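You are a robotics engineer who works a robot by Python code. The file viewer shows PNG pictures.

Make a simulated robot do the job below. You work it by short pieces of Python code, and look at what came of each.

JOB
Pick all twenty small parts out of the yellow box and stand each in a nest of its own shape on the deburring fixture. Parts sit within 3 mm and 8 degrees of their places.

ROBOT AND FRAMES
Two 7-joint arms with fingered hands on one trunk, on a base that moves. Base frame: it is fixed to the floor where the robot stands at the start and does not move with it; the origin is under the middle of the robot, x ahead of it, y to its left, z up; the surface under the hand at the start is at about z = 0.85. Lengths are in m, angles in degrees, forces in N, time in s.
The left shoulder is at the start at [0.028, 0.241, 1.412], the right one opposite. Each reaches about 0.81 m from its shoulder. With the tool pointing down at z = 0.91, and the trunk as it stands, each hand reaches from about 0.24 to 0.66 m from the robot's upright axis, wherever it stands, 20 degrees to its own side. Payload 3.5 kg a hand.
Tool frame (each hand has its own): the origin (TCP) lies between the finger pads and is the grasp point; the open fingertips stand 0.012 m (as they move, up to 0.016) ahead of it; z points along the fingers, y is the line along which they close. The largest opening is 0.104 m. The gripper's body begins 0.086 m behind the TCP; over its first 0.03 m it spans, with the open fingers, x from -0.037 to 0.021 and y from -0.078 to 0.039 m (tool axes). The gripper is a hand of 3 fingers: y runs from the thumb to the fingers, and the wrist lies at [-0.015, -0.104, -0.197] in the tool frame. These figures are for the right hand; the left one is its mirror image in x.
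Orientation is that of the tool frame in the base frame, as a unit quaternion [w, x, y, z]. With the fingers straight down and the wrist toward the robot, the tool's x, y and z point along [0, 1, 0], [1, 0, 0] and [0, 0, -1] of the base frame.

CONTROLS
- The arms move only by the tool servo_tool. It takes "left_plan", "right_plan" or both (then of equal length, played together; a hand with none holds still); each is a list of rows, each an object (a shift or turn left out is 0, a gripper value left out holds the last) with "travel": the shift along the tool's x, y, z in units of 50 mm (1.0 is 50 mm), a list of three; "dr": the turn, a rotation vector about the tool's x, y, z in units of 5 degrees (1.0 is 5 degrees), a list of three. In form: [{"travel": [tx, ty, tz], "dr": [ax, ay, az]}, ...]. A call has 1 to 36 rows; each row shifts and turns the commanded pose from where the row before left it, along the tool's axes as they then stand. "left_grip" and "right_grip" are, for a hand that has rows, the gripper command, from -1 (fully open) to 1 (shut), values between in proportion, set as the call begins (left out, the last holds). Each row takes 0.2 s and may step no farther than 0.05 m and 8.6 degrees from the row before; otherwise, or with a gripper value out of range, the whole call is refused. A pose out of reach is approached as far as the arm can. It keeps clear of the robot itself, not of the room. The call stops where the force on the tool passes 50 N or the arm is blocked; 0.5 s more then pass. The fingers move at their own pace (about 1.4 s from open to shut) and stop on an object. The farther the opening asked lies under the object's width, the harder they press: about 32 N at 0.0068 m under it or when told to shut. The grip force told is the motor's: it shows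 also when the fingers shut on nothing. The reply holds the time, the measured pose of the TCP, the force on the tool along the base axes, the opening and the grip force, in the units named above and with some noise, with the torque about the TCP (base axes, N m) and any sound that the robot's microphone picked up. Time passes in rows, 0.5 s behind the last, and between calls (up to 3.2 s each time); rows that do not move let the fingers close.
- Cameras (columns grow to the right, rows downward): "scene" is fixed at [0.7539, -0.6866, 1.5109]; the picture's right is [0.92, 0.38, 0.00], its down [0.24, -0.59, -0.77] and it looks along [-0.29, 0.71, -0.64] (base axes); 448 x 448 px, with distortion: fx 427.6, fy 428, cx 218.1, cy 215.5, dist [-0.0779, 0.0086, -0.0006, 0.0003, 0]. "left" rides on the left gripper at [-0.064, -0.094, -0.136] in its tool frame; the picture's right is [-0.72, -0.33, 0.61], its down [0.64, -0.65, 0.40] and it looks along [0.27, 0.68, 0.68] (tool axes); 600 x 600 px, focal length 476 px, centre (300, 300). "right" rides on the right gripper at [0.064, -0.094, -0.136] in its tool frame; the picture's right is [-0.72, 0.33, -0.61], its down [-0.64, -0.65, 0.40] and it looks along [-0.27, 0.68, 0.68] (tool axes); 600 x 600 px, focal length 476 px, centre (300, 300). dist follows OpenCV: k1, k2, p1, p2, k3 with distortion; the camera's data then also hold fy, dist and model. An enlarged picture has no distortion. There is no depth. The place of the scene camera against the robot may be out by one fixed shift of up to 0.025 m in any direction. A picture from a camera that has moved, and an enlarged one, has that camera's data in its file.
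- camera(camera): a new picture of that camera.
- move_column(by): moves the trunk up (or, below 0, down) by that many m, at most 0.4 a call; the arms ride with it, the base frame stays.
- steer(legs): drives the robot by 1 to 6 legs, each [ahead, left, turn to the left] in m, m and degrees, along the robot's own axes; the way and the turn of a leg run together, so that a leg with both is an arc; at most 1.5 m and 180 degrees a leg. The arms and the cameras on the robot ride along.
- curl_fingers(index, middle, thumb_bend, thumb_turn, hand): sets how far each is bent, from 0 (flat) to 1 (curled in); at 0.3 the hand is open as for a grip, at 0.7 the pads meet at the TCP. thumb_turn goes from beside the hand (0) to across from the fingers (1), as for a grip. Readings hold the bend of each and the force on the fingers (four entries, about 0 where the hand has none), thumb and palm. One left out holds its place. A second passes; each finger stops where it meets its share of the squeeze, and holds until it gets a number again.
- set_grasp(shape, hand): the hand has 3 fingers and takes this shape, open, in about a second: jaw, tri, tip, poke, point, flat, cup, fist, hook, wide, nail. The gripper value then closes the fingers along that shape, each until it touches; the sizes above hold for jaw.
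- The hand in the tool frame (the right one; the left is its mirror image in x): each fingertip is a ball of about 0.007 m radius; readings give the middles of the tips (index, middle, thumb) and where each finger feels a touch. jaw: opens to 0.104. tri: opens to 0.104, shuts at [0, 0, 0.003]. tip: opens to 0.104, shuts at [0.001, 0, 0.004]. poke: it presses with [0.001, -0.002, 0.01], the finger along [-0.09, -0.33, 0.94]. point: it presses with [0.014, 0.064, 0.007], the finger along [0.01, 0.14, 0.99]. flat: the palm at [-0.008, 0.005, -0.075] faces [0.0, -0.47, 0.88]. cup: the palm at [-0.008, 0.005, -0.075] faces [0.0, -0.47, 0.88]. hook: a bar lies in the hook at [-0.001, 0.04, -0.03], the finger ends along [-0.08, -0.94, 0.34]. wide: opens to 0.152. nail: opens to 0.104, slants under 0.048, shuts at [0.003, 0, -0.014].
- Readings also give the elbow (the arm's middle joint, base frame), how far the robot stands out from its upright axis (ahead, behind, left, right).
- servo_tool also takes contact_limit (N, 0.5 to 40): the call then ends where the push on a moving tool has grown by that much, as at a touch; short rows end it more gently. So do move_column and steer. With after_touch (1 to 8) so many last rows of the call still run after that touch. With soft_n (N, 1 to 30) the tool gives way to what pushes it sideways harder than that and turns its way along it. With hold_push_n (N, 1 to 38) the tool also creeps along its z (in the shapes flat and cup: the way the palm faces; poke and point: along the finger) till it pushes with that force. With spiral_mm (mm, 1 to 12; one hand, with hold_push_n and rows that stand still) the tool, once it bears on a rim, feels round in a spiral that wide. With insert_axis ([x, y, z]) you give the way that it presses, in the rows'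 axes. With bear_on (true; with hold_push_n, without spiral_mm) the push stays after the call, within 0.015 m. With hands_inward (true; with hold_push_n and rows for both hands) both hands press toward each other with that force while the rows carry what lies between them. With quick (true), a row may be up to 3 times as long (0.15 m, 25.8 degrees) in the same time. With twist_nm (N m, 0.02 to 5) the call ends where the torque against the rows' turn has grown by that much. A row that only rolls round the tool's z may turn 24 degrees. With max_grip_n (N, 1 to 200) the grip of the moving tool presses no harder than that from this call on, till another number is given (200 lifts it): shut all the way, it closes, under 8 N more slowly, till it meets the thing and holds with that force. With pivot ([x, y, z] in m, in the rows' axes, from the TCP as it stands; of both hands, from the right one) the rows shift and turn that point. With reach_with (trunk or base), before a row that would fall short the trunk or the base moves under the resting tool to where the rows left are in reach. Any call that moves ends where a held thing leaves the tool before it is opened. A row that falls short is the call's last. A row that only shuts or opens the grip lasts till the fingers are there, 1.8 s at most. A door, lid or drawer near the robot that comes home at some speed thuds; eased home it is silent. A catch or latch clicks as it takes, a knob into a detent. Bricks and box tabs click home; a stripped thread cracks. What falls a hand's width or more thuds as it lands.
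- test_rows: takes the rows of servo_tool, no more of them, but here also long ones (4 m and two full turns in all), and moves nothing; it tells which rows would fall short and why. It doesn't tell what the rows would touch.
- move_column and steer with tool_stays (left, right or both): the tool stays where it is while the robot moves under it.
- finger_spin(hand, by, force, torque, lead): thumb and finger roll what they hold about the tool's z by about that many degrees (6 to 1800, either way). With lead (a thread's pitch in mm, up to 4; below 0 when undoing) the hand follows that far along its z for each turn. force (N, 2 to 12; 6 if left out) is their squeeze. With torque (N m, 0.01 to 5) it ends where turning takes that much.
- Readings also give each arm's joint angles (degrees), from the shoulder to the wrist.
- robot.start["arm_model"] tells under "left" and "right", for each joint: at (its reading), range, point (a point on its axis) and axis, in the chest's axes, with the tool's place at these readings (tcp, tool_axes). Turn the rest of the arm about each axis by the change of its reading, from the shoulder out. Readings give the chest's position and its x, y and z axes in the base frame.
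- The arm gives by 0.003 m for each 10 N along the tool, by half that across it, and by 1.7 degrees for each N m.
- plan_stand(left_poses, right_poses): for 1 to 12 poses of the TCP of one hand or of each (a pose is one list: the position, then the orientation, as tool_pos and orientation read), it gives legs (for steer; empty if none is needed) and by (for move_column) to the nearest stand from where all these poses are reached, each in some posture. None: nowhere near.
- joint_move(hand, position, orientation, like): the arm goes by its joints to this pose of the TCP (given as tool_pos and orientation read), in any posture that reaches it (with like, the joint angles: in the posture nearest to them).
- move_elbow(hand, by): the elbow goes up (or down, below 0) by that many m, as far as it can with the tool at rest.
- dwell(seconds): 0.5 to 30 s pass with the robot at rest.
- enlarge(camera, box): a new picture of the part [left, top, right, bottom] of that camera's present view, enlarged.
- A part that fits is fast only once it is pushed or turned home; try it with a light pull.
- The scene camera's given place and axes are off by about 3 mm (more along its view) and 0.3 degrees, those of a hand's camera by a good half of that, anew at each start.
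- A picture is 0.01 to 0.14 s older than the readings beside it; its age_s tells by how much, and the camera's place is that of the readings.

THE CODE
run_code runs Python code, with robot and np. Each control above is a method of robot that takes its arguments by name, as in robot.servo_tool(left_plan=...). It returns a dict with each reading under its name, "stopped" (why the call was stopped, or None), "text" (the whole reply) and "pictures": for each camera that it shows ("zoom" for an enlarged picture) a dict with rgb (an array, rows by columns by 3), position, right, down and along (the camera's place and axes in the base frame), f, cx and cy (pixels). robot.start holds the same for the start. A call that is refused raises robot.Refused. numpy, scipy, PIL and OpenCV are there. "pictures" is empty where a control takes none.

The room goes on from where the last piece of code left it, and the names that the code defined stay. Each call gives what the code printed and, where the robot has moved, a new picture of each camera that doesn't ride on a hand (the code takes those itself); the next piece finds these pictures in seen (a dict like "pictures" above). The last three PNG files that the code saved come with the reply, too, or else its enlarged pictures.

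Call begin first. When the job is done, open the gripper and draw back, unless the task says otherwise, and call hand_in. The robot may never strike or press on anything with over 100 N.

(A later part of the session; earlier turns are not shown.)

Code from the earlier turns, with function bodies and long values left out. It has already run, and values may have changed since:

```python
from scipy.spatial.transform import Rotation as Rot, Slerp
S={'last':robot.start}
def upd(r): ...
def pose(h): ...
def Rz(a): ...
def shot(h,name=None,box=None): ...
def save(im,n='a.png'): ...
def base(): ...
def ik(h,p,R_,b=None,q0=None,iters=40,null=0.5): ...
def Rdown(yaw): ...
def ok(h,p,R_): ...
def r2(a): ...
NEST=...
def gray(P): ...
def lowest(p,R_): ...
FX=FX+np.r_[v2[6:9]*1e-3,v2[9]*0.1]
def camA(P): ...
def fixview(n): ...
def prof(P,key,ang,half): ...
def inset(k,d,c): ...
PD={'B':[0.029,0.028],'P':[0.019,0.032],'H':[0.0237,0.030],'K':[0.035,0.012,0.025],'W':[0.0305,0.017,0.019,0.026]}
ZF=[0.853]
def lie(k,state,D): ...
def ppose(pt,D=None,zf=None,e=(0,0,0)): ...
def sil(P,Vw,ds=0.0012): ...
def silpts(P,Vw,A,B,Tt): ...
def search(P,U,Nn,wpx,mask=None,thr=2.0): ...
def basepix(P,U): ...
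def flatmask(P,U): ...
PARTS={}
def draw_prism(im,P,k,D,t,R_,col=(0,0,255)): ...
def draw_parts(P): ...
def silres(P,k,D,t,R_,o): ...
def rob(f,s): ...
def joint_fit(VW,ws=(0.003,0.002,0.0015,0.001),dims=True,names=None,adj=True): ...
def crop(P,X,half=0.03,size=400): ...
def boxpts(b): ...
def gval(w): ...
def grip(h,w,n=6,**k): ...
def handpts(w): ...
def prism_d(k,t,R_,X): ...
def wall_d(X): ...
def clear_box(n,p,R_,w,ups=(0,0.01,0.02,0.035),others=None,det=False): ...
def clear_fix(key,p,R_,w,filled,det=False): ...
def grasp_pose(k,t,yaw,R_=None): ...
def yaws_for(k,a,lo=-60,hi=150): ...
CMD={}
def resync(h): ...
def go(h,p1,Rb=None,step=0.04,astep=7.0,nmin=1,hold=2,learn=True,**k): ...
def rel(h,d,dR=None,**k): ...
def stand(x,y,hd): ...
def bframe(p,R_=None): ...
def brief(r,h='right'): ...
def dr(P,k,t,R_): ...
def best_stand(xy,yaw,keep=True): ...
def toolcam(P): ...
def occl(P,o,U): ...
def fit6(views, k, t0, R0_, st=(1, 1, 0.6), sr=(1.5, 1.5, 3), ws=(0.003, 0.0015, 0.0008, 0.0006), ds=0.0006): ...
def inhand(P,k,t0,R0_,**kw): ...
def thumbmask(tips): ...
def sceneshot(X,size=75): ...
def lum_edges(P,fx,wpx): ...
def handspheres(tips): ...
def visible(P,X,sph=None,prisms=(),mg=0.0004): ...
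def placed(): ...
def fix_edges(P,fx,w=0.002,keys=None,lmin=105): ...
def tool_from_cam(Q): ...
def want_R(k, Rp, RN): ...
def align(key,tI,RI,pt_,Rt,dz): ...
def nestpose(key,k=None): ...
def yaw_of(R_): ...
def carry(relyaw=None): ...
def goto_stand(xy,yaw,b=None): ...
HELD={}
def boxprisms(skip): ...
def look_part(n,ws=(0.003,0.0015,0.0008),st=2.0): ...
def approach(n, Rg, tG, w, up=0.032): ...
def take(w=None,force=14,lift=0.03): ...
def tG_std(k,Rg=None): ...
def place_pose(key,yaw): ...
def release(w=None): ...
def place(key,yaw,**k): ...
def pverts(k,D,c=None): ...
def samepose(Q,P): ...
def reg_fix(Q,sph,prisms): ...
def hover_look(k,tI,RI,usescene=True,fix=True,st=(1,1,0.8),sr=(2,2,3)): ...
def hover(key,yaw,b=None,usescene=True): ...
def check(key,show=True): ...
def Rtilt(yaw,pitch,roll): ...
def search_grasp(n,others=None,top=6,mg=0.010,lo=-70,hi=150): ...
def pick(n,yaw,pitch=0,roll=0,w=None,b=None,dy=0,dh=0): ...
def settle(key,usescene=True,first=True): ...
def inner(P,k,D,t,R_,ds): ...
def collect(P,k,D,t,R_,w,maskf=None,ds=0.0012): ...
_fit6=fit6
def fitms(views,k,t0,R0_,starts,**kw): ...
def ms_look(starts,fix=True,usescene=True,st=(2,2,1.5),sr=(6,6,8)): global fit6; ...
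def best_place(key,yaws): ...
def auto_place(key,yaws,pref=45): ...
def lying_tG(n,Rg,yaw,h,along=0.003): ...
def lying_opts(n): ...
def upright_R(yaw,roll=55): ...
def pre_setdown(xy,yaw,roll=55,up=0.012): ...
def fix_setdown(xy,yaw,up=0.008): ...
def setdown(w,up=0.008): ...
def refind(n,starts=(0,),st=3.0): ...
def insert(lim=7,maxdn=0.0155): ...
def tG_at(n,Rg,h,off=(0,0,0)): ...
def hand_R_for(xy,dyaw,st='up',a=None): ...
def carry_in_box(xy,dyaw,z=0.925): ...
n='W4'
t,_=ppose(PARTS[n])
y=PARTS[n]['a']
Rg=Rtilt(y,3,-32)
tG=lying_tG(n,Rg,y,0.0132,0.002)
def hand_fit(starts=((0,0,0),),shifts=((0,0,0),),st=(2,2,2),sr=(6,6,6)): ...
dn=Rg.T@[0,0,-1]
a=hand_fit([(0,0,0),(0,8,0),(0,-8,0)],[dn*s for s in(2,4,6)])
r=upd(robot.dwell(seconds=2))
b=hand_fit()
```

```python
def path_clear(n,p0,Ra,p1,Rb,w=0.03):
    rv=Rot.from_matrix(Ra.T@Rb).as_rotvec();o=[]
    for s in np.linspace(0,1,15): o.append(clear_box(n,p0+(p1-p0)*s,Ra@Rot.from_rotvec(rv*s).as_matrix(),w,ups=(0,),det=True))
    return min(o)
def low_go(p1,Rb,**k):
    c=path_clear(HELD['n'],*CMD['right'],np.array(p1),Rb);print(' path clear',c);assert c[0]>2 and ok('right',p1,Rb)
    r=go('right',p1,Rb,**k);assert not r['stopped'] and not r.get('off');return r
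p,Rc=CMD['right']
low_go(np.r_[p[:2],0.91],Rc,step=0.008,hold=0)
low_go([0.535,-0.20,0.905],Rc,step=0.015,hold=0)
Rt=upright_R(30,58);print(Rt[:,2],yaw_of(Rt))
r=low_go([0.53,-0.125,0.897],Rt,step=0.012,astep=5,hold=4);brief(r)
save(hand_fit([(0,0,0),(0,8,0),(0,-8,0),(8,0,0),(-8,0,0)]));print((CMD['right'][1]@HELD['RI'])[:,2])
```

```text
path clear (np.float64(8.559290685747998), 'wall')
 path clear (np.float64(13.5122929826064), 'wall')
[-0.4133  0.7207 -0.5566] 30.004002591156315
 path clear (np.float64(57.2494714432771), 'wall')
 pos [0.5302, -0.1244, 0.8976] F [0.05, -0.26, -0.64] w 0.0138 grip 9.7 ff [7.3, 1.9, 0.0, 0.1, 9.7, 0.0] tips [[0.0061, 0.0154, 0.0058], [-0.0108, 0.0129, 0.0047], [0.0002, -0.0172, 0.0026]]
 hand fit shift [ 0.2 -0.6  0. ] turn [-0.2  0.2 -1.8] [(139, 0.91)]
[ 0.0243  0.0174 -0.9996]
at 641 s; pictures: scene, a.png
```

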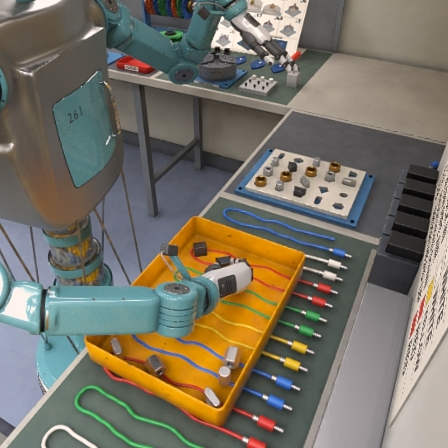

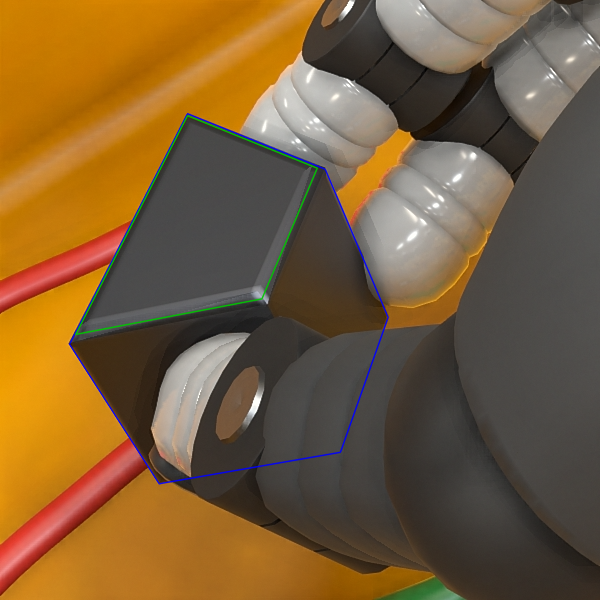

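```python
fix_setdown((0.53,-0.12),0);setdown(0.044)
save(refind('W4',(-5,0,5)),'a.png')
y=(PARTS['W4']['a']+90+180)%360-180;print(y,best_stand(PARTS['W4']['xy'],y),clear_box('W4',*grasp_pose('W',ppose(PARTS['W4'])[0],y),0.032,det=True))
```

```text
tool z [-0.4261  0.711  -0.5594] clear (np.float64(42.130355278020886), 'wall') tips over floor [0.0134 0.0001 0.0111]
STOPPED: stopped in row 7 (right hand): the force on the tool changed by as much as was asked; the commanded pose now lies on the row's line, as far along as the tool got
 pos [0.5364, -0.1284, 0.8731] F [0.4, -0.1, 0.8] w 0.0138 grip 9.7 ff [7.4, 2.4, 0.0, 0.0, 9.7, 0.1] tips [[0.0061, 0.0154, 0.0058], [-0.0107, 0.0127, 0.0029], [0.0004, -0.0169, 0.0022]]
 went 6.7
 refind W4 [-0.7 -0.4] -0.5 [(45, 0.93)] [ 0.5302 -0.1204] -149.1
-59.06416030347026 (array([ -0.02,   0.25, -20.  ]), np.float64(18.172971489665663), np.False_) (np.float64(47.71269093232379), 'wall')
at 650 s; pictures: scene, a.png
```

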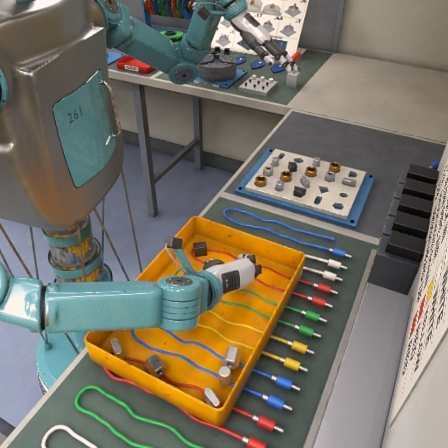

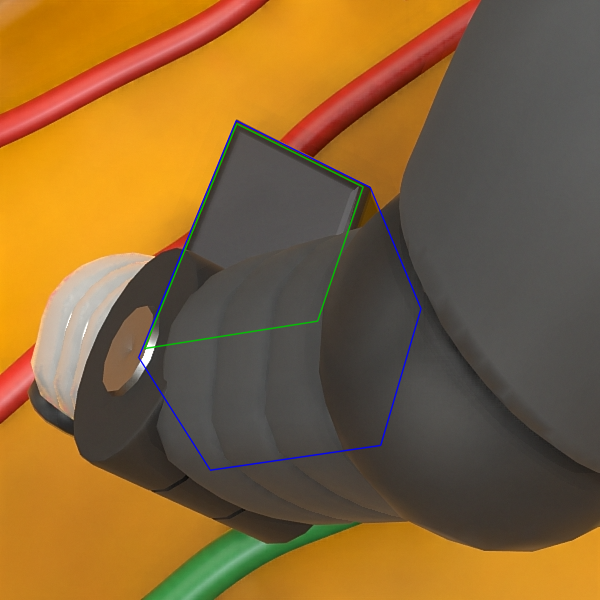

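```python
if pick('W4',y):
    o=best_place((3,1),[25])
    if o[0][1]>1: place((3,1),25)
```

```text
stand [ -0.023    0.2475 -19.9   ]
 clearance (np.float64(47.947979561587125), 'wall')
 part W4 corr [ 0.4 -1.8 -0.7 -0.4] [(171, 0.88)] tool-cmd [ 0.1 -0.6 -0.8]
 pos [0.5319, -0.1189, 0.8783] F [0.14, -0.32, 0.22] w 0.0164 grip 13.8 ff [7.8, 3.9, 0.0, 0.0, 11.1, 0.0] tips [[0.0064, 0.012, 0.0042], [-0.0103, 0.013, 0.0038], [-0.0003, -0.0172, 0.0013]]
 pos [0.5325, -0.121, 0.9066] F [-0.23, -0.48, -1.16] w 0.016 grip 14.3 ff [8.1, 3.1, 0.0, 0.1, 11.5, 0.0] tips [[0.0067, 0.0128, 0.0037], [-0.0112, 0.013, 0.0039], [-0.0003, -0.0172, 0.0013]]
 in hand corr [-0.6 -0.6  1.5  3.8 -0.2  0.5] [(129, 0.89)]
 options [(26, np.float64(6.2), (2, 1))]
 place yaw 25.6 clear (np.float64(6.232075832202068), (2, 1))
 stand [ 0.0053  0.2465 10.1   ]
 pos [0.657, 0.2475, 0.9087] F [0.39, 0.08, -0.99] w 0.0147 grip 14.1 ff [8.1, 3.2, 0.0, 0.1, 11.4, 0.0] tips [[0.0061, 0.012, 0.0027], [-0.0108, 0.0128, 0.0042], [-0.0011, -0.0172, 0.0032]]
 look: cam corr [-1.1  0.8 -0.4] (146, 0.86) part corr [-0.6 -0.3  0.5  2.6 -2.7  1.4] [(176, 0.91), (209, 0.77)]
 part-nest mm [-0.39 -1.77 21.2 ] turn needed [-2.7  2.5 -1.2]
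 look: cam corr [-0.7 -0.3 -0.9] (135, 0.87) part corr [-0.  -0.   0.1  0.3 -0.   0. ] [(175, 0.86), (206, 0.74)]
 part-nest mm [ 0.49  0.11 16.1 ] turn needed [-0.4  0.4 -0.2]
 pos [0.6593, 0.2501, 0.8879] F [0.16, -0.21, -1.09] w 0.0158 grip 13.9 ff [7.9, 3.5, 0.1, 0.0, 11.4, 0.1] tips [[0.0061, 0.012, 0.0027], [-0.0108, 0.0133, 0.0039], [-0.0002, -0.017, 0.0029]]
 planned 15.5 went 14.5
 seat (3, 1) W shift mm [ 0.1  0.8 -0.2] turn [ 3.3  0.5 -0.9] [(129, 0.57), (164, 0.77)] (169, 0.88)
14 placed
at 685 s; pictures: scene, a.png, b.png, c.png
```

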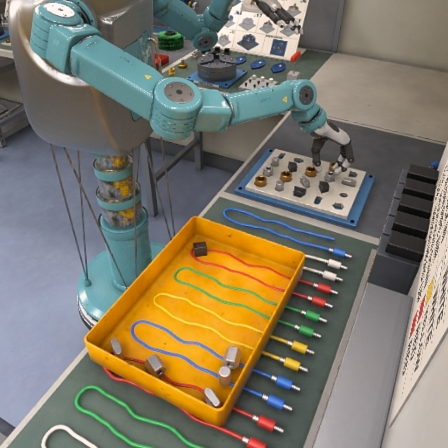

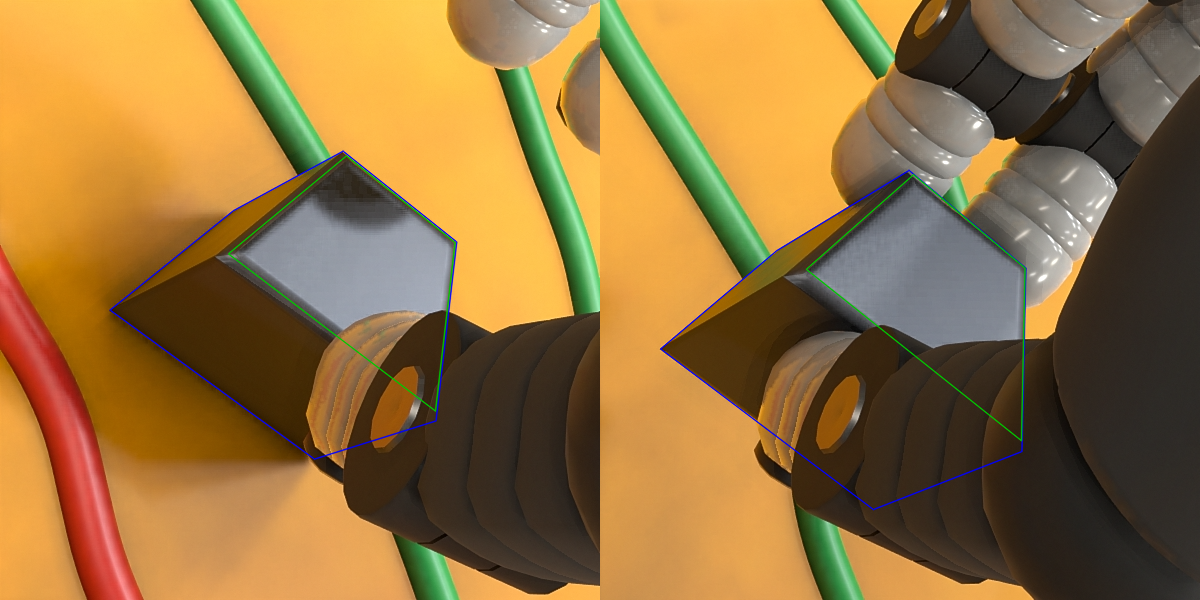

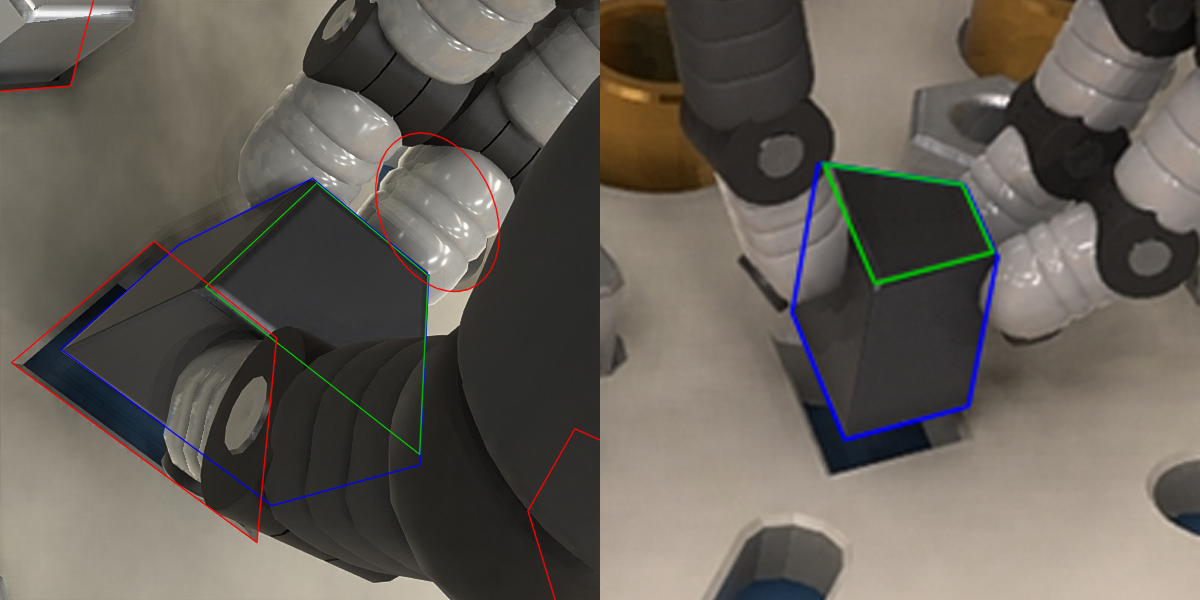

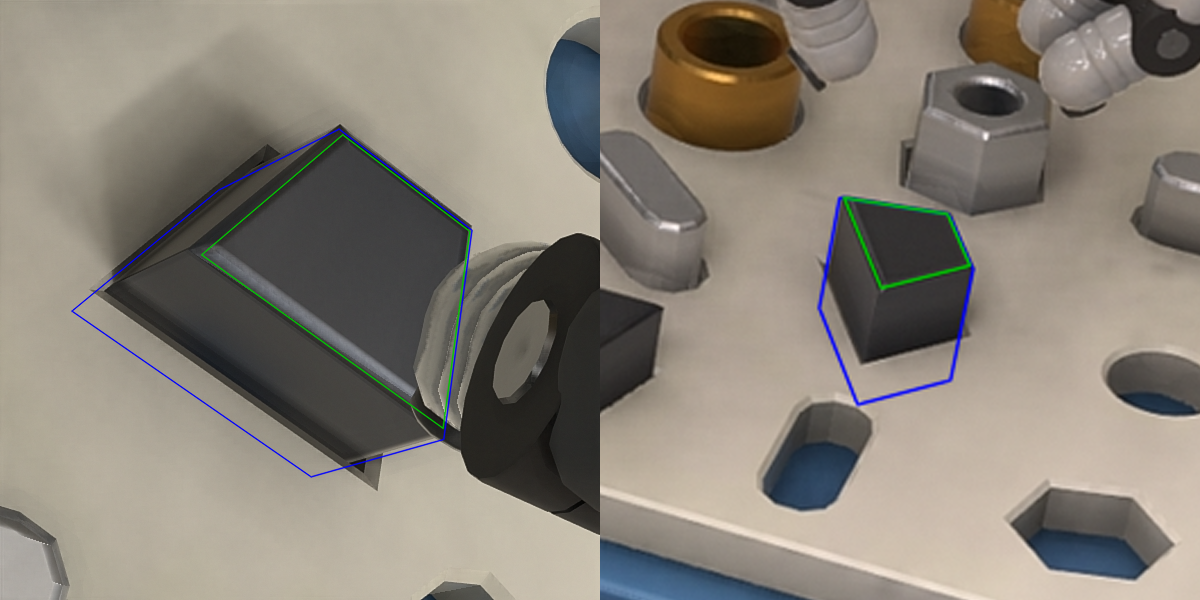

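```python
def floor_clear(p,Rg,w):
    X,rad=handpts(w);return ((X@Rg.T+p)[:,2]-rad-ZF[0]).min()*1e3
def ends_search(n,w=0.038,top=6):
    pt=PARTS[n];k=pt['k'];t,Rp=ppose(pt);a0=pt['a'] if k=='H' else pt['a']+90;o=[]
    for y in a0%180+np.array([-180,0]):
        for pi in range(-30,31,5):
            for ro in range(-30,31,5):
                Rg=Rtilt(y,pi,ro);h=max(0.0125,0.0085+0.0085*abs(np.sin(np.radians(ro)))+0.025*abs(np.sin(np.radians(pi))));p=t-Rg@tG_at(n,Rg,h);c=clear_box(n,p,Rg,w,det=True)
                o.append((min(c[0],5)-0.1*abs(pi)-0.06*abs(ro),round(y,1),pi,ro,round(h*1e3,1),round(float(c[0]),1),c[1],round(floor_clear(p,Rg,w),1)))
    o.sort(reverse=True);return [x[1:] for x in o if -100<x[1]<130][:top]
for n in['H4','W1','H3']: print(n,*ends_search(n),sep='\n   ')
for n in['K3','P3','K4']: print(n,[(float(a),b,c,float(d),e) for a,b,c,d,e in search_grasp(n,top=4,lo=-90,hi=130)])
```

```text
H4
   (np.float64(-33.4), 0, -15, 12.5, 5.1, 'wall', np.float64(2.4))
   (np.float64(-33.4), 0, -20, 12.5, 6.2, 'wall', np.float64(1.8))
   (np.float64(-33.4), -5, -15, np.float64(12.9), 5.7, 'wall', np.float64(3.1))
   (np.float64(-33.4), 0, -25, 12.5, 7.4, 'wall', np.float64(1.2))
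   (np.float64(-33.4), -10, -10, np.float64(14.3), 5.4, 'wall', np.float64(2.4))
   (np.float64(-33.4), 5, -20, np.float64(13.6), 5.7, 'wall', np.float64(0.6))
W1
   (np.float64(33.0), 5, 30, np.float64(14.9), 4.9, 'wall', np.float64(0.2))
   (np.float64(33.0), 10, 25, np.float64(16.4), 5.5, 'wall', np.float64(0.2))
   (np.float64(33.0), 10, 20, np.float64(15.7), 4.6, 'wall', np.float64(0.2))
   (np.float64(33.0), 10, 30, np.float64(17.1), 6.2, 'wall', np.float64(0.2))
   (np.float64(33.0), 5, 25, np.float64(14.3), 4.1, 'wall', np.float64(0.3))
   (np.float64(33.0), 15, 25, np.float64(18.6), 6.0, 'wall', np.float64(0.2))
H3
   (np.float64(-82.2), -30, -10, np.float64(22.5), 2.3, 'P3', np.float64(2.1))
   (np.float64(97.8), 30, 25, np.float64(24.6), 3.1, 'P3', np.float64(0.4))
   (np.float64(-82.2), -30, -15, np.float64(23.2), 2.2, 'P3', np.float64(2.7))
   (np.float64(97.8), 30, 20, np.float64(23.9), 2.5, 'P3', np.float64(0.3))
   (np.float64(-82.2), -30, -5, np.float64(21.7), 1.4, 'P3', np.float64(1.5))
   (np.float64(97.8), 30, 15, np.float64(23.2), 1.9, 'P3', np.float64(0.3))
K3 [(51.3, 30, 0, 6.8, 'wall'), (51.3, 25, 0, 5.2, 'wall'), (51.3, 25, -10, 6.6, 'wall'), (51.3, 35, 0, 8.4, 'wall')]
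P3 [(50.0, -35, -10, 3.9, 'wall'), (50.0, -30, -10, 2.9, 'wall'), (50.0, -35, 0, 1.3, 'K4'), (50.0, -25, -10, 1.3, 'H3')]
K4 [(56.0, 5, -10, -5.7, 'P3'), (56.0, 0, -20, -5.9, 'wall'), (56.0, 0, -10, -7.6, 'wall'), (56.0, 5, 0, -8.6, 'wall')]
at 685 s; pictures: none, as the robot has not moved
```

```python
def stand_for(poses,cands=None):
    cands=cands or [(x,y,h) for x in(-0.04,0.03,0.10) for y in(-0.15,-0.05,0.05,0.15,0.25) for h in(-30,-15,0,15,30)]
    o=[]
    for b in cands:
        m=99;q=None
        for p,R_ in poses:
            q,e,mm=ik('right',p,R_,b,q0=q,iters=25);m=min(m,mm)
            if m<5:break
        o.append((min(m,35)-5*np.linalg.norm(np.array(b[:2])-base()[:2])-0.03*abs(b[2]),round(m),b))
    o.sort(reverse=True);print(' stands',[x[1:] for x in o[:3]]);return o[0][2]
def lie_level(n):
    # hand orientation that puts the held part flat in its lying pose, nearest to now
    pt=PARTS[n];Rt=CMD['right'][1];Rp=Rt@HELD['RI'];Rl=lie(pt['k'],'lie',PD[pt['k']])[0];best=None
    for j in (range(6) if pt['k']=='H' else [0]):
        M=Rp@Rz(60*j)@Rl.T;a=np.degrees(np.arctan2(M[1,0]-M[0,1],M[0,0]+M[1,1]));dR=Rz(a)@M.T;ang=np.linalg.norm(Rot.from_matrix(dR).as_rotvec())
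        if best is None or ang<best[0]: best=(ang,dR,a)
    print(' level by',round(np.degrees(best[0]),1));return best[1]@Rt,best[2]
def setdown_lie(xy,w,up=0.008):
    n=HELD['n'];pt=PARTS[n];Rt,a=lie_level(n);hz=lie(pt['k'],'lie',PD[pt['k']])[1];pp=np.r_[xy,ZF[0]+hz]-Rt@HELD['tI'];print(' floor clear',floor_clear(pp,Rt,w))
    low_go(pp+[0,0,up],Rt,step=0.008,astep=3,hold=2);z0=pose('right')[0][2]
    r=rel('right',[0,0,-up-0.004],step=0.002,contact_limit=3,hold=2);brief(r);print(' went',round((z0-pose('right')[0][2])*1e3,1))
    p,Rt=pose('right');t=p+Rt@HELD['tI'];r=grip('right',w,n=7);r=rel('right',[0,0,0.032],step=0.008,hold=4)
    pt.update(xy=t[:2].copy(),a=float(a));HELD.clear()
n='H4';t,_=ppose(PARTS[n]);Rg=Rtilt(-33.4,0,-15);tG=tG_at(n,Rg,0.013);pg=t-Rg@tG
b=stand_for([(pg,Rg),(pg+[0,0,0.11],Rg),(np.array([0.53,-0.22,0.87]),Rg)])
goto_stand(None,0,b=b)
a=approach(n,Rg,tG,0.039,up=0.03);save(a,'a.png');print(HELD['d'])
assert np.abs(HELD['v'][:2]).max()<2.5
b=take(w=0.028,force=12,lift=0.02)
if b is not None: save(np.hstack([a,b]),'a.png')
```

```text
stands [(36, (0.03, 0.25, 0)), (35, (0.1, 0.25, 0)), (37, (0.03, 0.25, 15))]
 stand [0.0309 0.2541 0.3   ]
 clearance (np.float64(4.838157649763933), 'wall')
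 part H4 corr [ 0.2 -1.8 -0.2  0.2] [(231, 0.81)] tool-cmd [-0.  -1.5 -0.3]
[-0.0003 -0.0002 -0.03  ]
 pos [0.4987, -0.3594, 0.8693] F [-0.06, -0.01, 0.08] w 0.0264 grip 11.9 ff [6.5, 3.6, 0.0, 0.0, 10.7, 0.0] tips [[0.0062, 0.0202, 0.003], [-0.0107, 0.0183, 0.0028], [0.0002, -0.017, 0.0026]]
 pos [0.497, -0.3589, 0.8884] F [-0.23, -0.16, -0.57] w 0.0235 grip 11.6 ff [7.0, 3.1, 0.0, 0.0, 10.9, 0.1] tips [[0.0063, 0.0206, 0.0042], [-0.0111, 0.0187, 0.0037], [0.0016, -0.0176, 0.0029]]
 in hand corr [ 0.8  1.   0.  -1.3 -1.5  2.1] [(171, 0.67)]
at 701 s; pictures: scene, a.png
```

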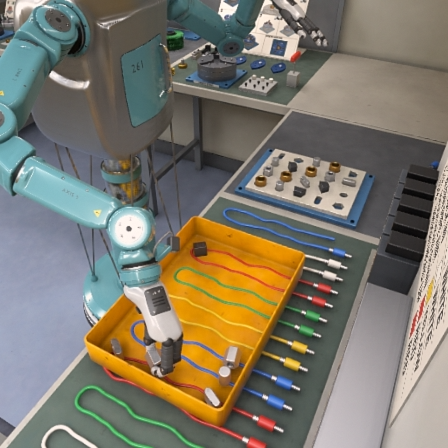

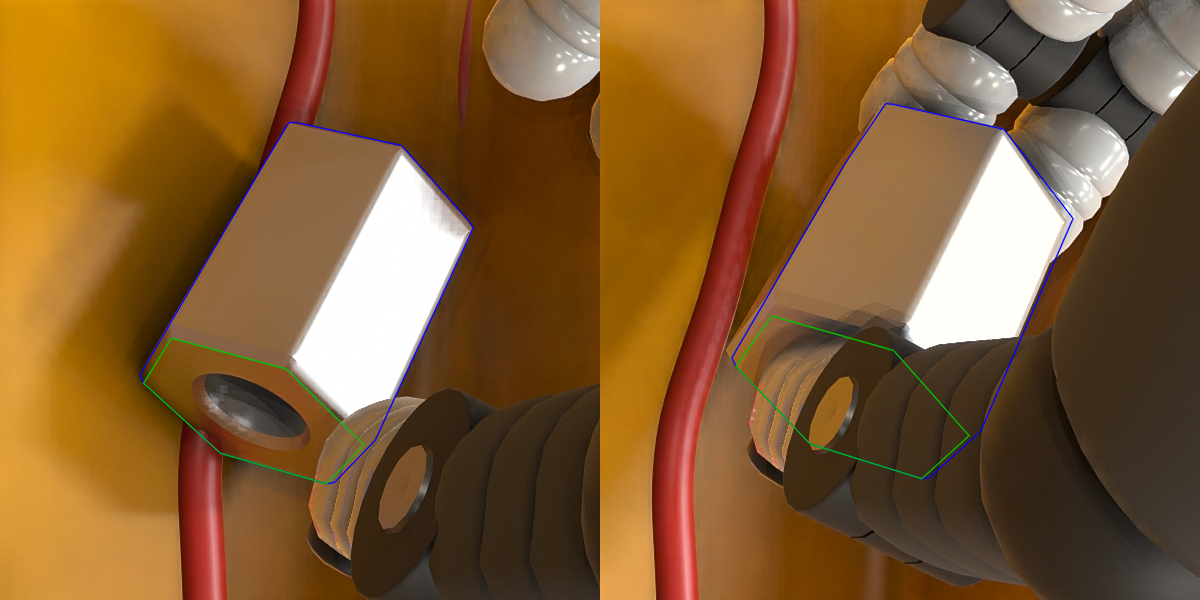

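```python
p,Rc=CMD['right'];low_go(np.r_[p[:2],0.905],Rc,step=0.008,hold=0);low_go([0.53,-0.22,0.90],Rc,step=0.015,hold=3)
a=hand_fit([(0,0,0),(0,8,0),(0,-8,0)])
setdown_lie((0.53,-0.22),0.044)
b=refind('H4',(-5,0,5));save(np.hstack([a,b]),'c.png')
def roll_pick(n,b=None,h=None):
    pt=PARTS[n];k=pt['k'];y=((pt['a']+90 if k=='H' else pt['a'])+60)%180-60;Rg=Rtilt(y,0,-35 if k=='H' else -32)
    tG=lying_tG(n,Rg,y,h or (0.0138 if k=='H' else 0.0128),0.003 if k=='H' else 0.002);pg=ppose(pt)[0]-Rg@tG;print(' yaw',y)
    if b is None: b=stand_for([(pg,Rg),(pg+[0,0,0.11],Rg),(np.array([0.53,-0.12,0.872]),Rtilt(20,0,55))])
    goto_stand(None,y,b=b)
    a=approach(n,Rg,tG,0.040 if k=='H' else 0.038,up=0.03);save(a,'a.png');assert np.abs(HELD['v'][:2]).max()<3 and HELD['fi'][0][1]>0.5
    t0,R0_=HELD['tI'].copy(),HELD['RI'].copy();b=take(w=0.027 if k=='H' else 0.022,force=14 if k=='H' else 10,lift=0.02)
    if b is None: return False
    HELD.update(tI=t0,RI=R0_);ax=R0_[:,2];dn=Rg.T@[0,0,-1]
    b=hand_fit([ax*s+np.array([0,u,0]) for s in(-20,0,20) for u in(-8,0,8)],[dn*2]) if k=='H' else hand_fit([(0,0,0),(0,8,0),(0,-8,0)],[dn*s for s in(2,4,6)])
    save(np.hstack([a,b]),'a.png');return True
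print(roll_pick('H4'))
```

```text
path clear (np.float64(6.839994266980523), 'wall')
 path clear (np.float64(8.415173089470388), 'wall')
 hand fit shift [ 0.  -0.2  0.3] turn [3.3 2.8 1.1] [(129, 0.82)]
 level by 1.8
 floor clear 3.8751789246672663
 path clear (np.float64(50.88748944892991), 'H3')
STOPPED: stopped in row 8 (right hand): the force on the tool changed by as much as was asked; the commanded pose now lies on the row's line, as far along as the tool got
 pos [0.5299, -0.2168, 0.8682] F [0.4, -0.6, 1.5] w 0.0243 grip 12.4 ff [7.3, 3.3, 0.1, 0.1, 12.2, 0.0] tips [[0.0073, 0.0189, 0.0038], [-0.0111, 0.0187, 0.0037], [-0.0011, -0.0179, 0.0023]]
 went 7.8
 refind H4 [ 0.6 -0.6] 2.2 [(149, 0.84)] [ 0.53   -0.2198] -34.4
 yaw 55.57168208959226
 stands [(28, (0.03, 0.15, 0)), (28, (0.03, -0.15, 0)), (27, (0.1, 0.15, -15))]
 stand [0.0262 0.1464 0.3   ]
 clearance (np.float64(33.190715571454355), 'wall')
 part H4 corr [-0.4  1.2 -1.  -0.1] [(258, 0.82)] tool-cmd [-0.2 -1.5 -0.9]
 pos [0.5248, -0.2133, 0.8691] F [0.71, 0.42, 2.43] w 0.0221 grip 14.2 ff [10.7, 4.3, 0.1, 0.0, 12.6, 0.0] tips [[0.0054, 0.0185, 0.0042], [-0.0113, 0.0173, 0.0035], [-0.0004, -0.0186, 0.0026]]
 pos [0.5258, -0.2138, 0.8873] F [0.09, 0.07, -1.07] w 0.0209 grip 14.2 ff [7.9, 4.1, 0.0, 0.1, 12.0, 0.1] tips [[0.0054, 0.0185, 0.0042], [-0.0114, 0.0166, 0.0041], [0.0003, -0.0178, 0.003]]
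 in hand corr [ 1.2  1.1  0.2 -1.2  5.9  3.4] [(171, 0.86)]
 hand fit shift [1.  1.4 0.7] turn [0.1 4.4 4.6] [(130, 0.84)]
True
at 730 s; pictures: scene, c.png, a.png
```

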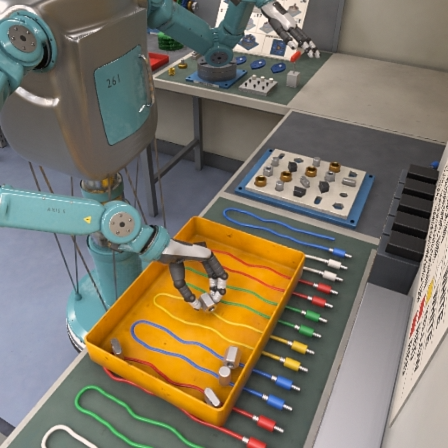

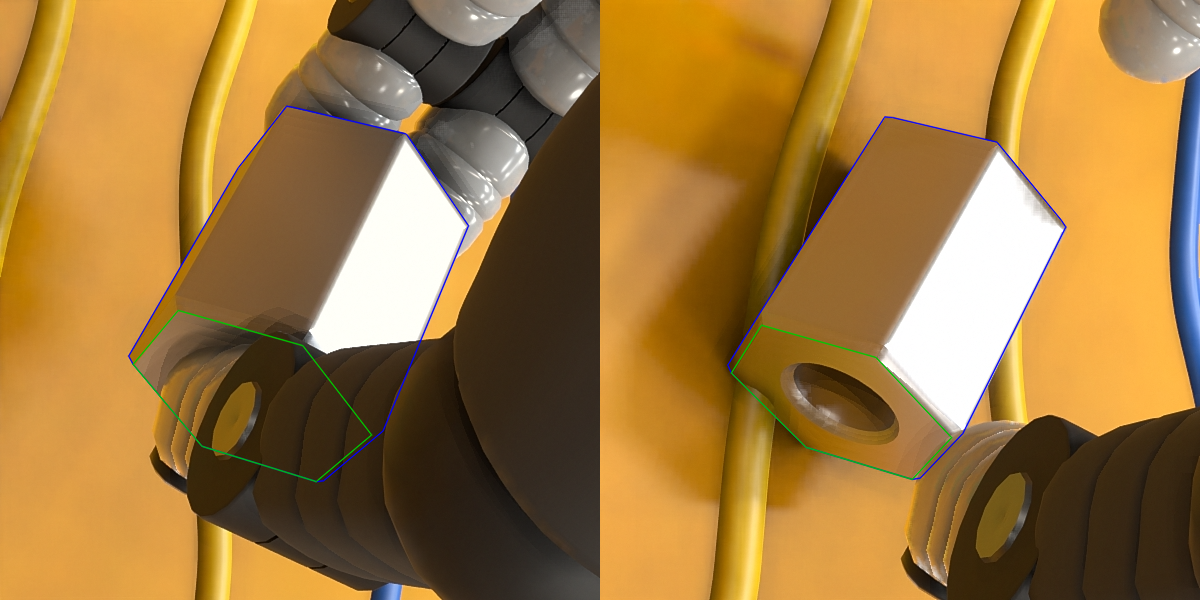

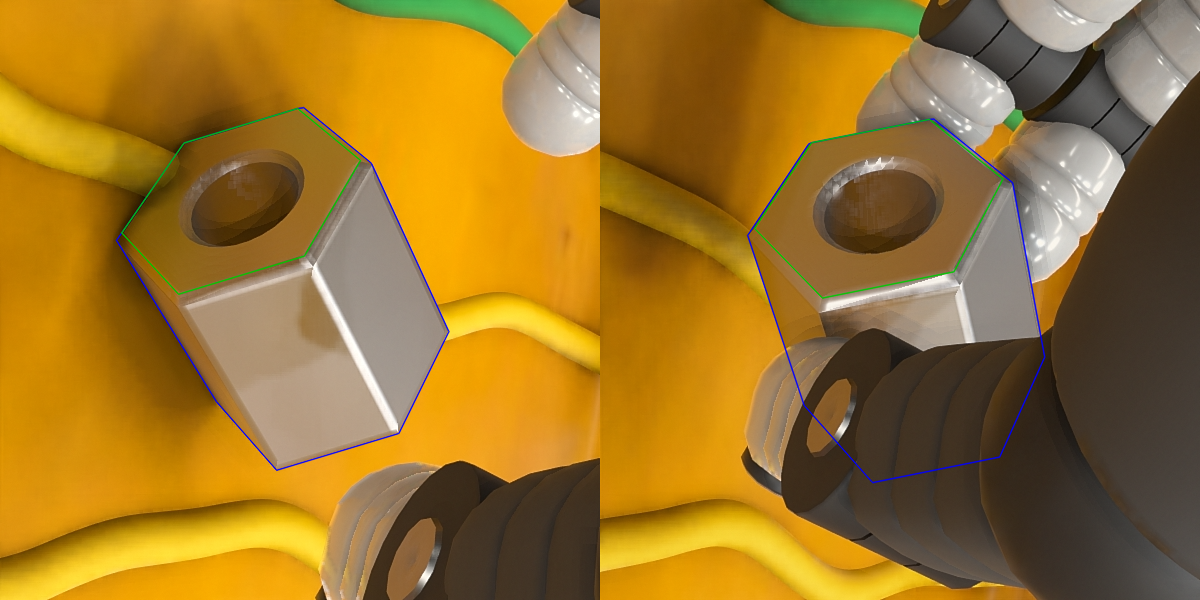

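```python
def roll_up(xy=(0.53,-0.12),yaw=15):
    p,Rc=CMD['right'];low_go(np.r_[p[:2],0.902],Rc,step=0.008,hold=0)
    Rt=upright_R(yaw,55);r=low_go([xy[0],xy[1]-0.005,0.897],Rt,step=0.012,astep=5,hold=4);brief(r)
    ax=HELD['RI'][:,2]
    im=hand_fit([(0,0,0),(0,8,0),(0,-8,0),(8,0,0),(-8,0,0),(0,0,8),(0,0,-8),ax*12,-ax*12]);print(' axis',(CMD['right'][1]@HELD['RI'])[:,2]);return im
save(roll_up())
```

```text
path clear (np.float64(50.24560803747778), 'wall')
 path clear (np.float64(62.7748461163757), 'wall')
 pos [0.5307, -0.1256, 0.8963] F [-0.13, 0.06, -0.66] w 0.021 grip 14.1 ff [7.1, 4.5, 0.0, 0.0, 10.9, 0.0] tips [[0.0054, 0.0185, 0.0042], [-0.0108, 0.0155, 0.0032], [0.0003, -0.0195, 0.0027]]
 hand fit shift [-0.2 -0.5 -0. ] turn [-3.4  1.4 -2.1] [(132, 0.94)]
 axis [ 0.0577  0.0411 -0.9975]
at 735 s; pictures: scene, a.png
```

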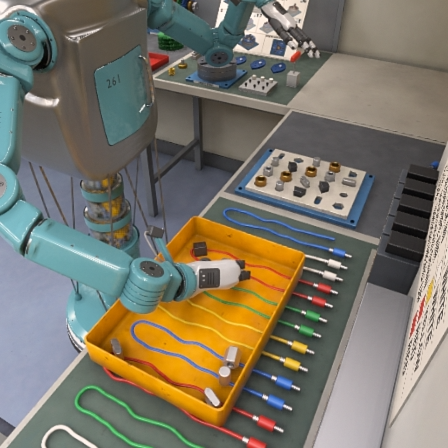

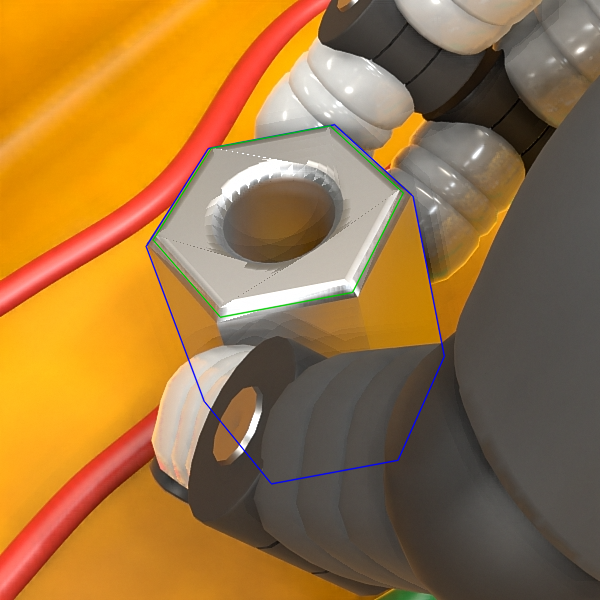

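```python
fix_setdown((0.53,-0.12),0);setdown(0.042)
save(refind('H4',(-10,0,10)),'c.png')
def pick_hex(n):
    y=(PARTS[n]['a']-10)%60+10
    if not pick(n,y): return False
    HELD['tI']=tG_std('H');HELD['RI']=Rdown(y).T@ppose(PARTS[n])[1]
    save(hand_fit([(0,0,a) for a in range(-20,21,10)],st=(2,2,1),sr=(5,5,8)),'b.png');return True
if pick_hex('H4'):
    for key in[(1,3),(4,0)]: best_place(key,yaws_for('H',NEST[key]['a']+FX[3],-25,140))
```

```text
tool z [-0.1981  0.7296 -0.6546] clear (np.float64(62.35482275109571), 'W1') tips over floor [0.0156 0.0041 0.0128]
STOPPED: stopped in row 7 (right hand): the force on the tool changed by as much as was asked; the commanded pose now lies on the row's line, as far along as the tool got
 pos [0.5302, -0.1241, 0.8751] F [1.1, -0.7, 0.1] w 0.021 grip 13.9 ff [7.1, 4.7, 0.0, 0.0, 11.2, 0.1] tips [[0.0064, 0.0171, 0.0049], [-0.0108, 0.0155, 0.0032], [0.0003, -0.0195, 0.0027]]
 went 8.5
 refind H4 [-1.2  1.6] -3.7 [(36, 0.94)] [ 0.5288 -0.1188] 97.4
 clearance (np.float64(42.09562963973968), 'wall')
 part H4 corr [ 0.7 -0.9 -0.6  1.7] [(201, 0.9)] tool-cmd [-0.3 -0.4 -0.4]
 pos [0.5282, -0.1184, 0.8788] F [0.02, 0.05, 0.07] w 0.0214 grip 9.7 ff [4.7, 2.9, 0.0, 0.0, 7.4, 0.0] tips [[0.0058, 0.0176, 0.0034], [-0.0109, 0.0167, 0.0044], [0.0003, -0.0167, 0.0031]]
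 pos [0.5288, -0.118, 0.91] F [-0.07, -0.06, -0.89] w 0.0202 grip 13.8 ff [5.5, 6.1, 0.1, 0.1, 11.1, 0.0] tips [[0.0073, 0.0148, 0.0027], [-0.011, 0.0187, 0.0037], [0.0005, -0.0153, 0.0018]]
 in hand corr [-1.6  2.  -1.  -0.2  0.2  9.6] [(154, 0.88)]
 hand fit shift [-1.7  2.  -0.9] turn [-0.2  0.3 10.3] [(120, 0.89)]
 options [(20, np.float64(2.7), (2, 3)), (80, np.float64(3.4), (1, 2)), (140, np.float64(15.7), (1, 2))]
 options [(-10, np.float64(24.5), (3, 1)), (50, np.float64(39.6), (3, 1)), (110, np.float64(21.2), (3, 1))]
at 756 s; pictures: scene, c.png, a.png, b.png
```

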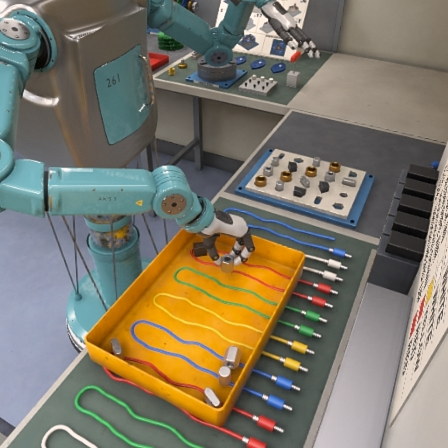

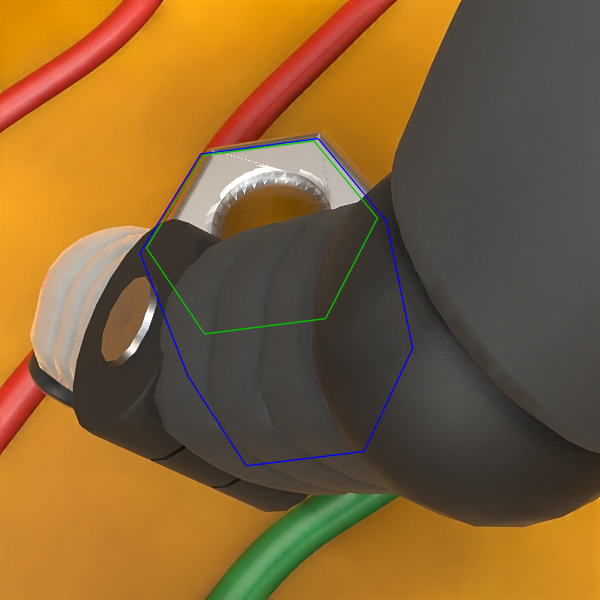

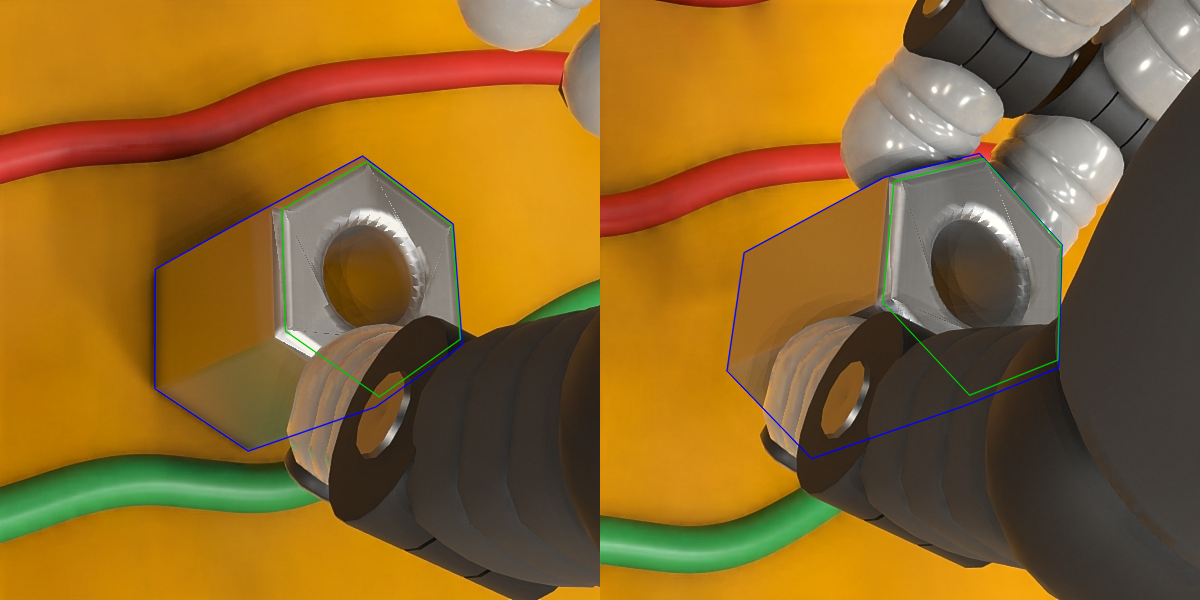

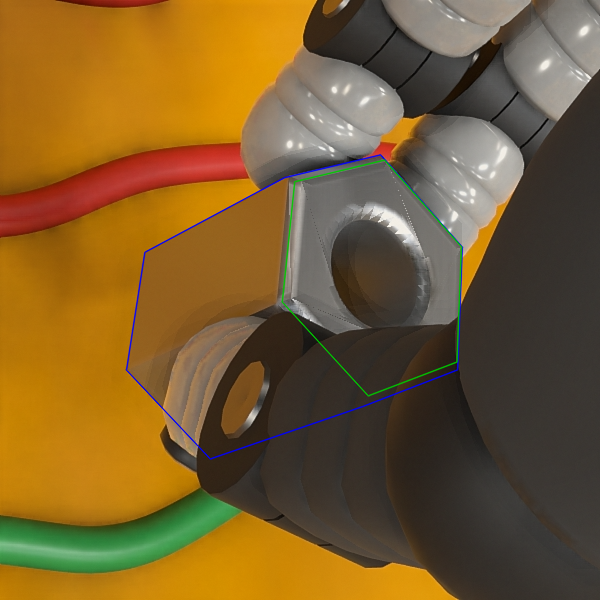

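```python
if hover((1,3),80) and insert(maxdn=0.0145): release(0.030)
```

```text
place yaw 80.3 clear (np.float64(3.4456112205779825), (1, 2))
 stand [0.0574 0.2473 9.3   ]
 pos [0.5601, 0.3578, 0.9079] F [0.14, 0.04, -0.83] w 0.0201 grip 14.2 ff [6.0, 7.7, 0.0, 0.1, 11.6, 0.0] tips [[0.006, 0.0141, 0.0029], [-0.0115, 0.0176, 0.0035], [0.0003, -0.0152, 0.0028]]
 look: cam corr [ 0.8 -1.1  0.5] (70, 0.86) part corr [ 0.6 -0.1  0.1 -1.4  1.1 -2. ] [(154, 0.92), (178, 0.85)]
 part-nest mm [ 2.01 -0.89 21.03] turn needed [ 1.5 -0.8  2. ]
 look: cam corr [0.6 0.9 0.1] (59, 0.61) part corr [-0.1 -0.1 -0.5 -0.9  1.  -0.9] [(159, 0.6), (168, 0.5)]
 part-nest mm [ 0.18  2.25 15.63] turn needed [ 0.6 -1.1  1.1]
 look: cam corr [ 0.5 -0.6 -0.4] (71, 0.82) part corr [ 0.1  0.2  0.3  0.8 -0.8  1. ] [(154, 0.97), (173, 0.89)]
 part-nest mm [-0.41 -0.95 15.74] turn needed [-0.4  0.2 -0.8]
 look: cam corr [ 0.3  0.8 -0.5] (68, 0.46) part corr [-1.  -1.3  1.4 -0.3 -0.  -0.4] [(156, 0.63), (159, 0.82)]
 part-nest mm [ 0.35 -0.44 15.98] turn needed [0.  0.1 0.1]
 pos [0.5581, 0.3577, 0.8862] F [-0.03, 0.15, -0.59] w 0.0195 grip 14.3 ff [5.3, 7.3, 0.0, 0.1, 11.6, 0.0] tips [[0.0056, 0.0149, 0.0026], [-0.0115, 0.0176, 0.0035], [0.0003, -0.0152, 0.0028]]
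 planned 14.5 went 15.7
 seat (1, 3) H shift mm [ 0.4 -0.5  0.1] turn [-1.6 -0.5 -2.2] [(110, 0.84), (146, 0.71)] (85, 0.94)
15 placed
at 776 s; pictures: scene, b.png, c.png
```

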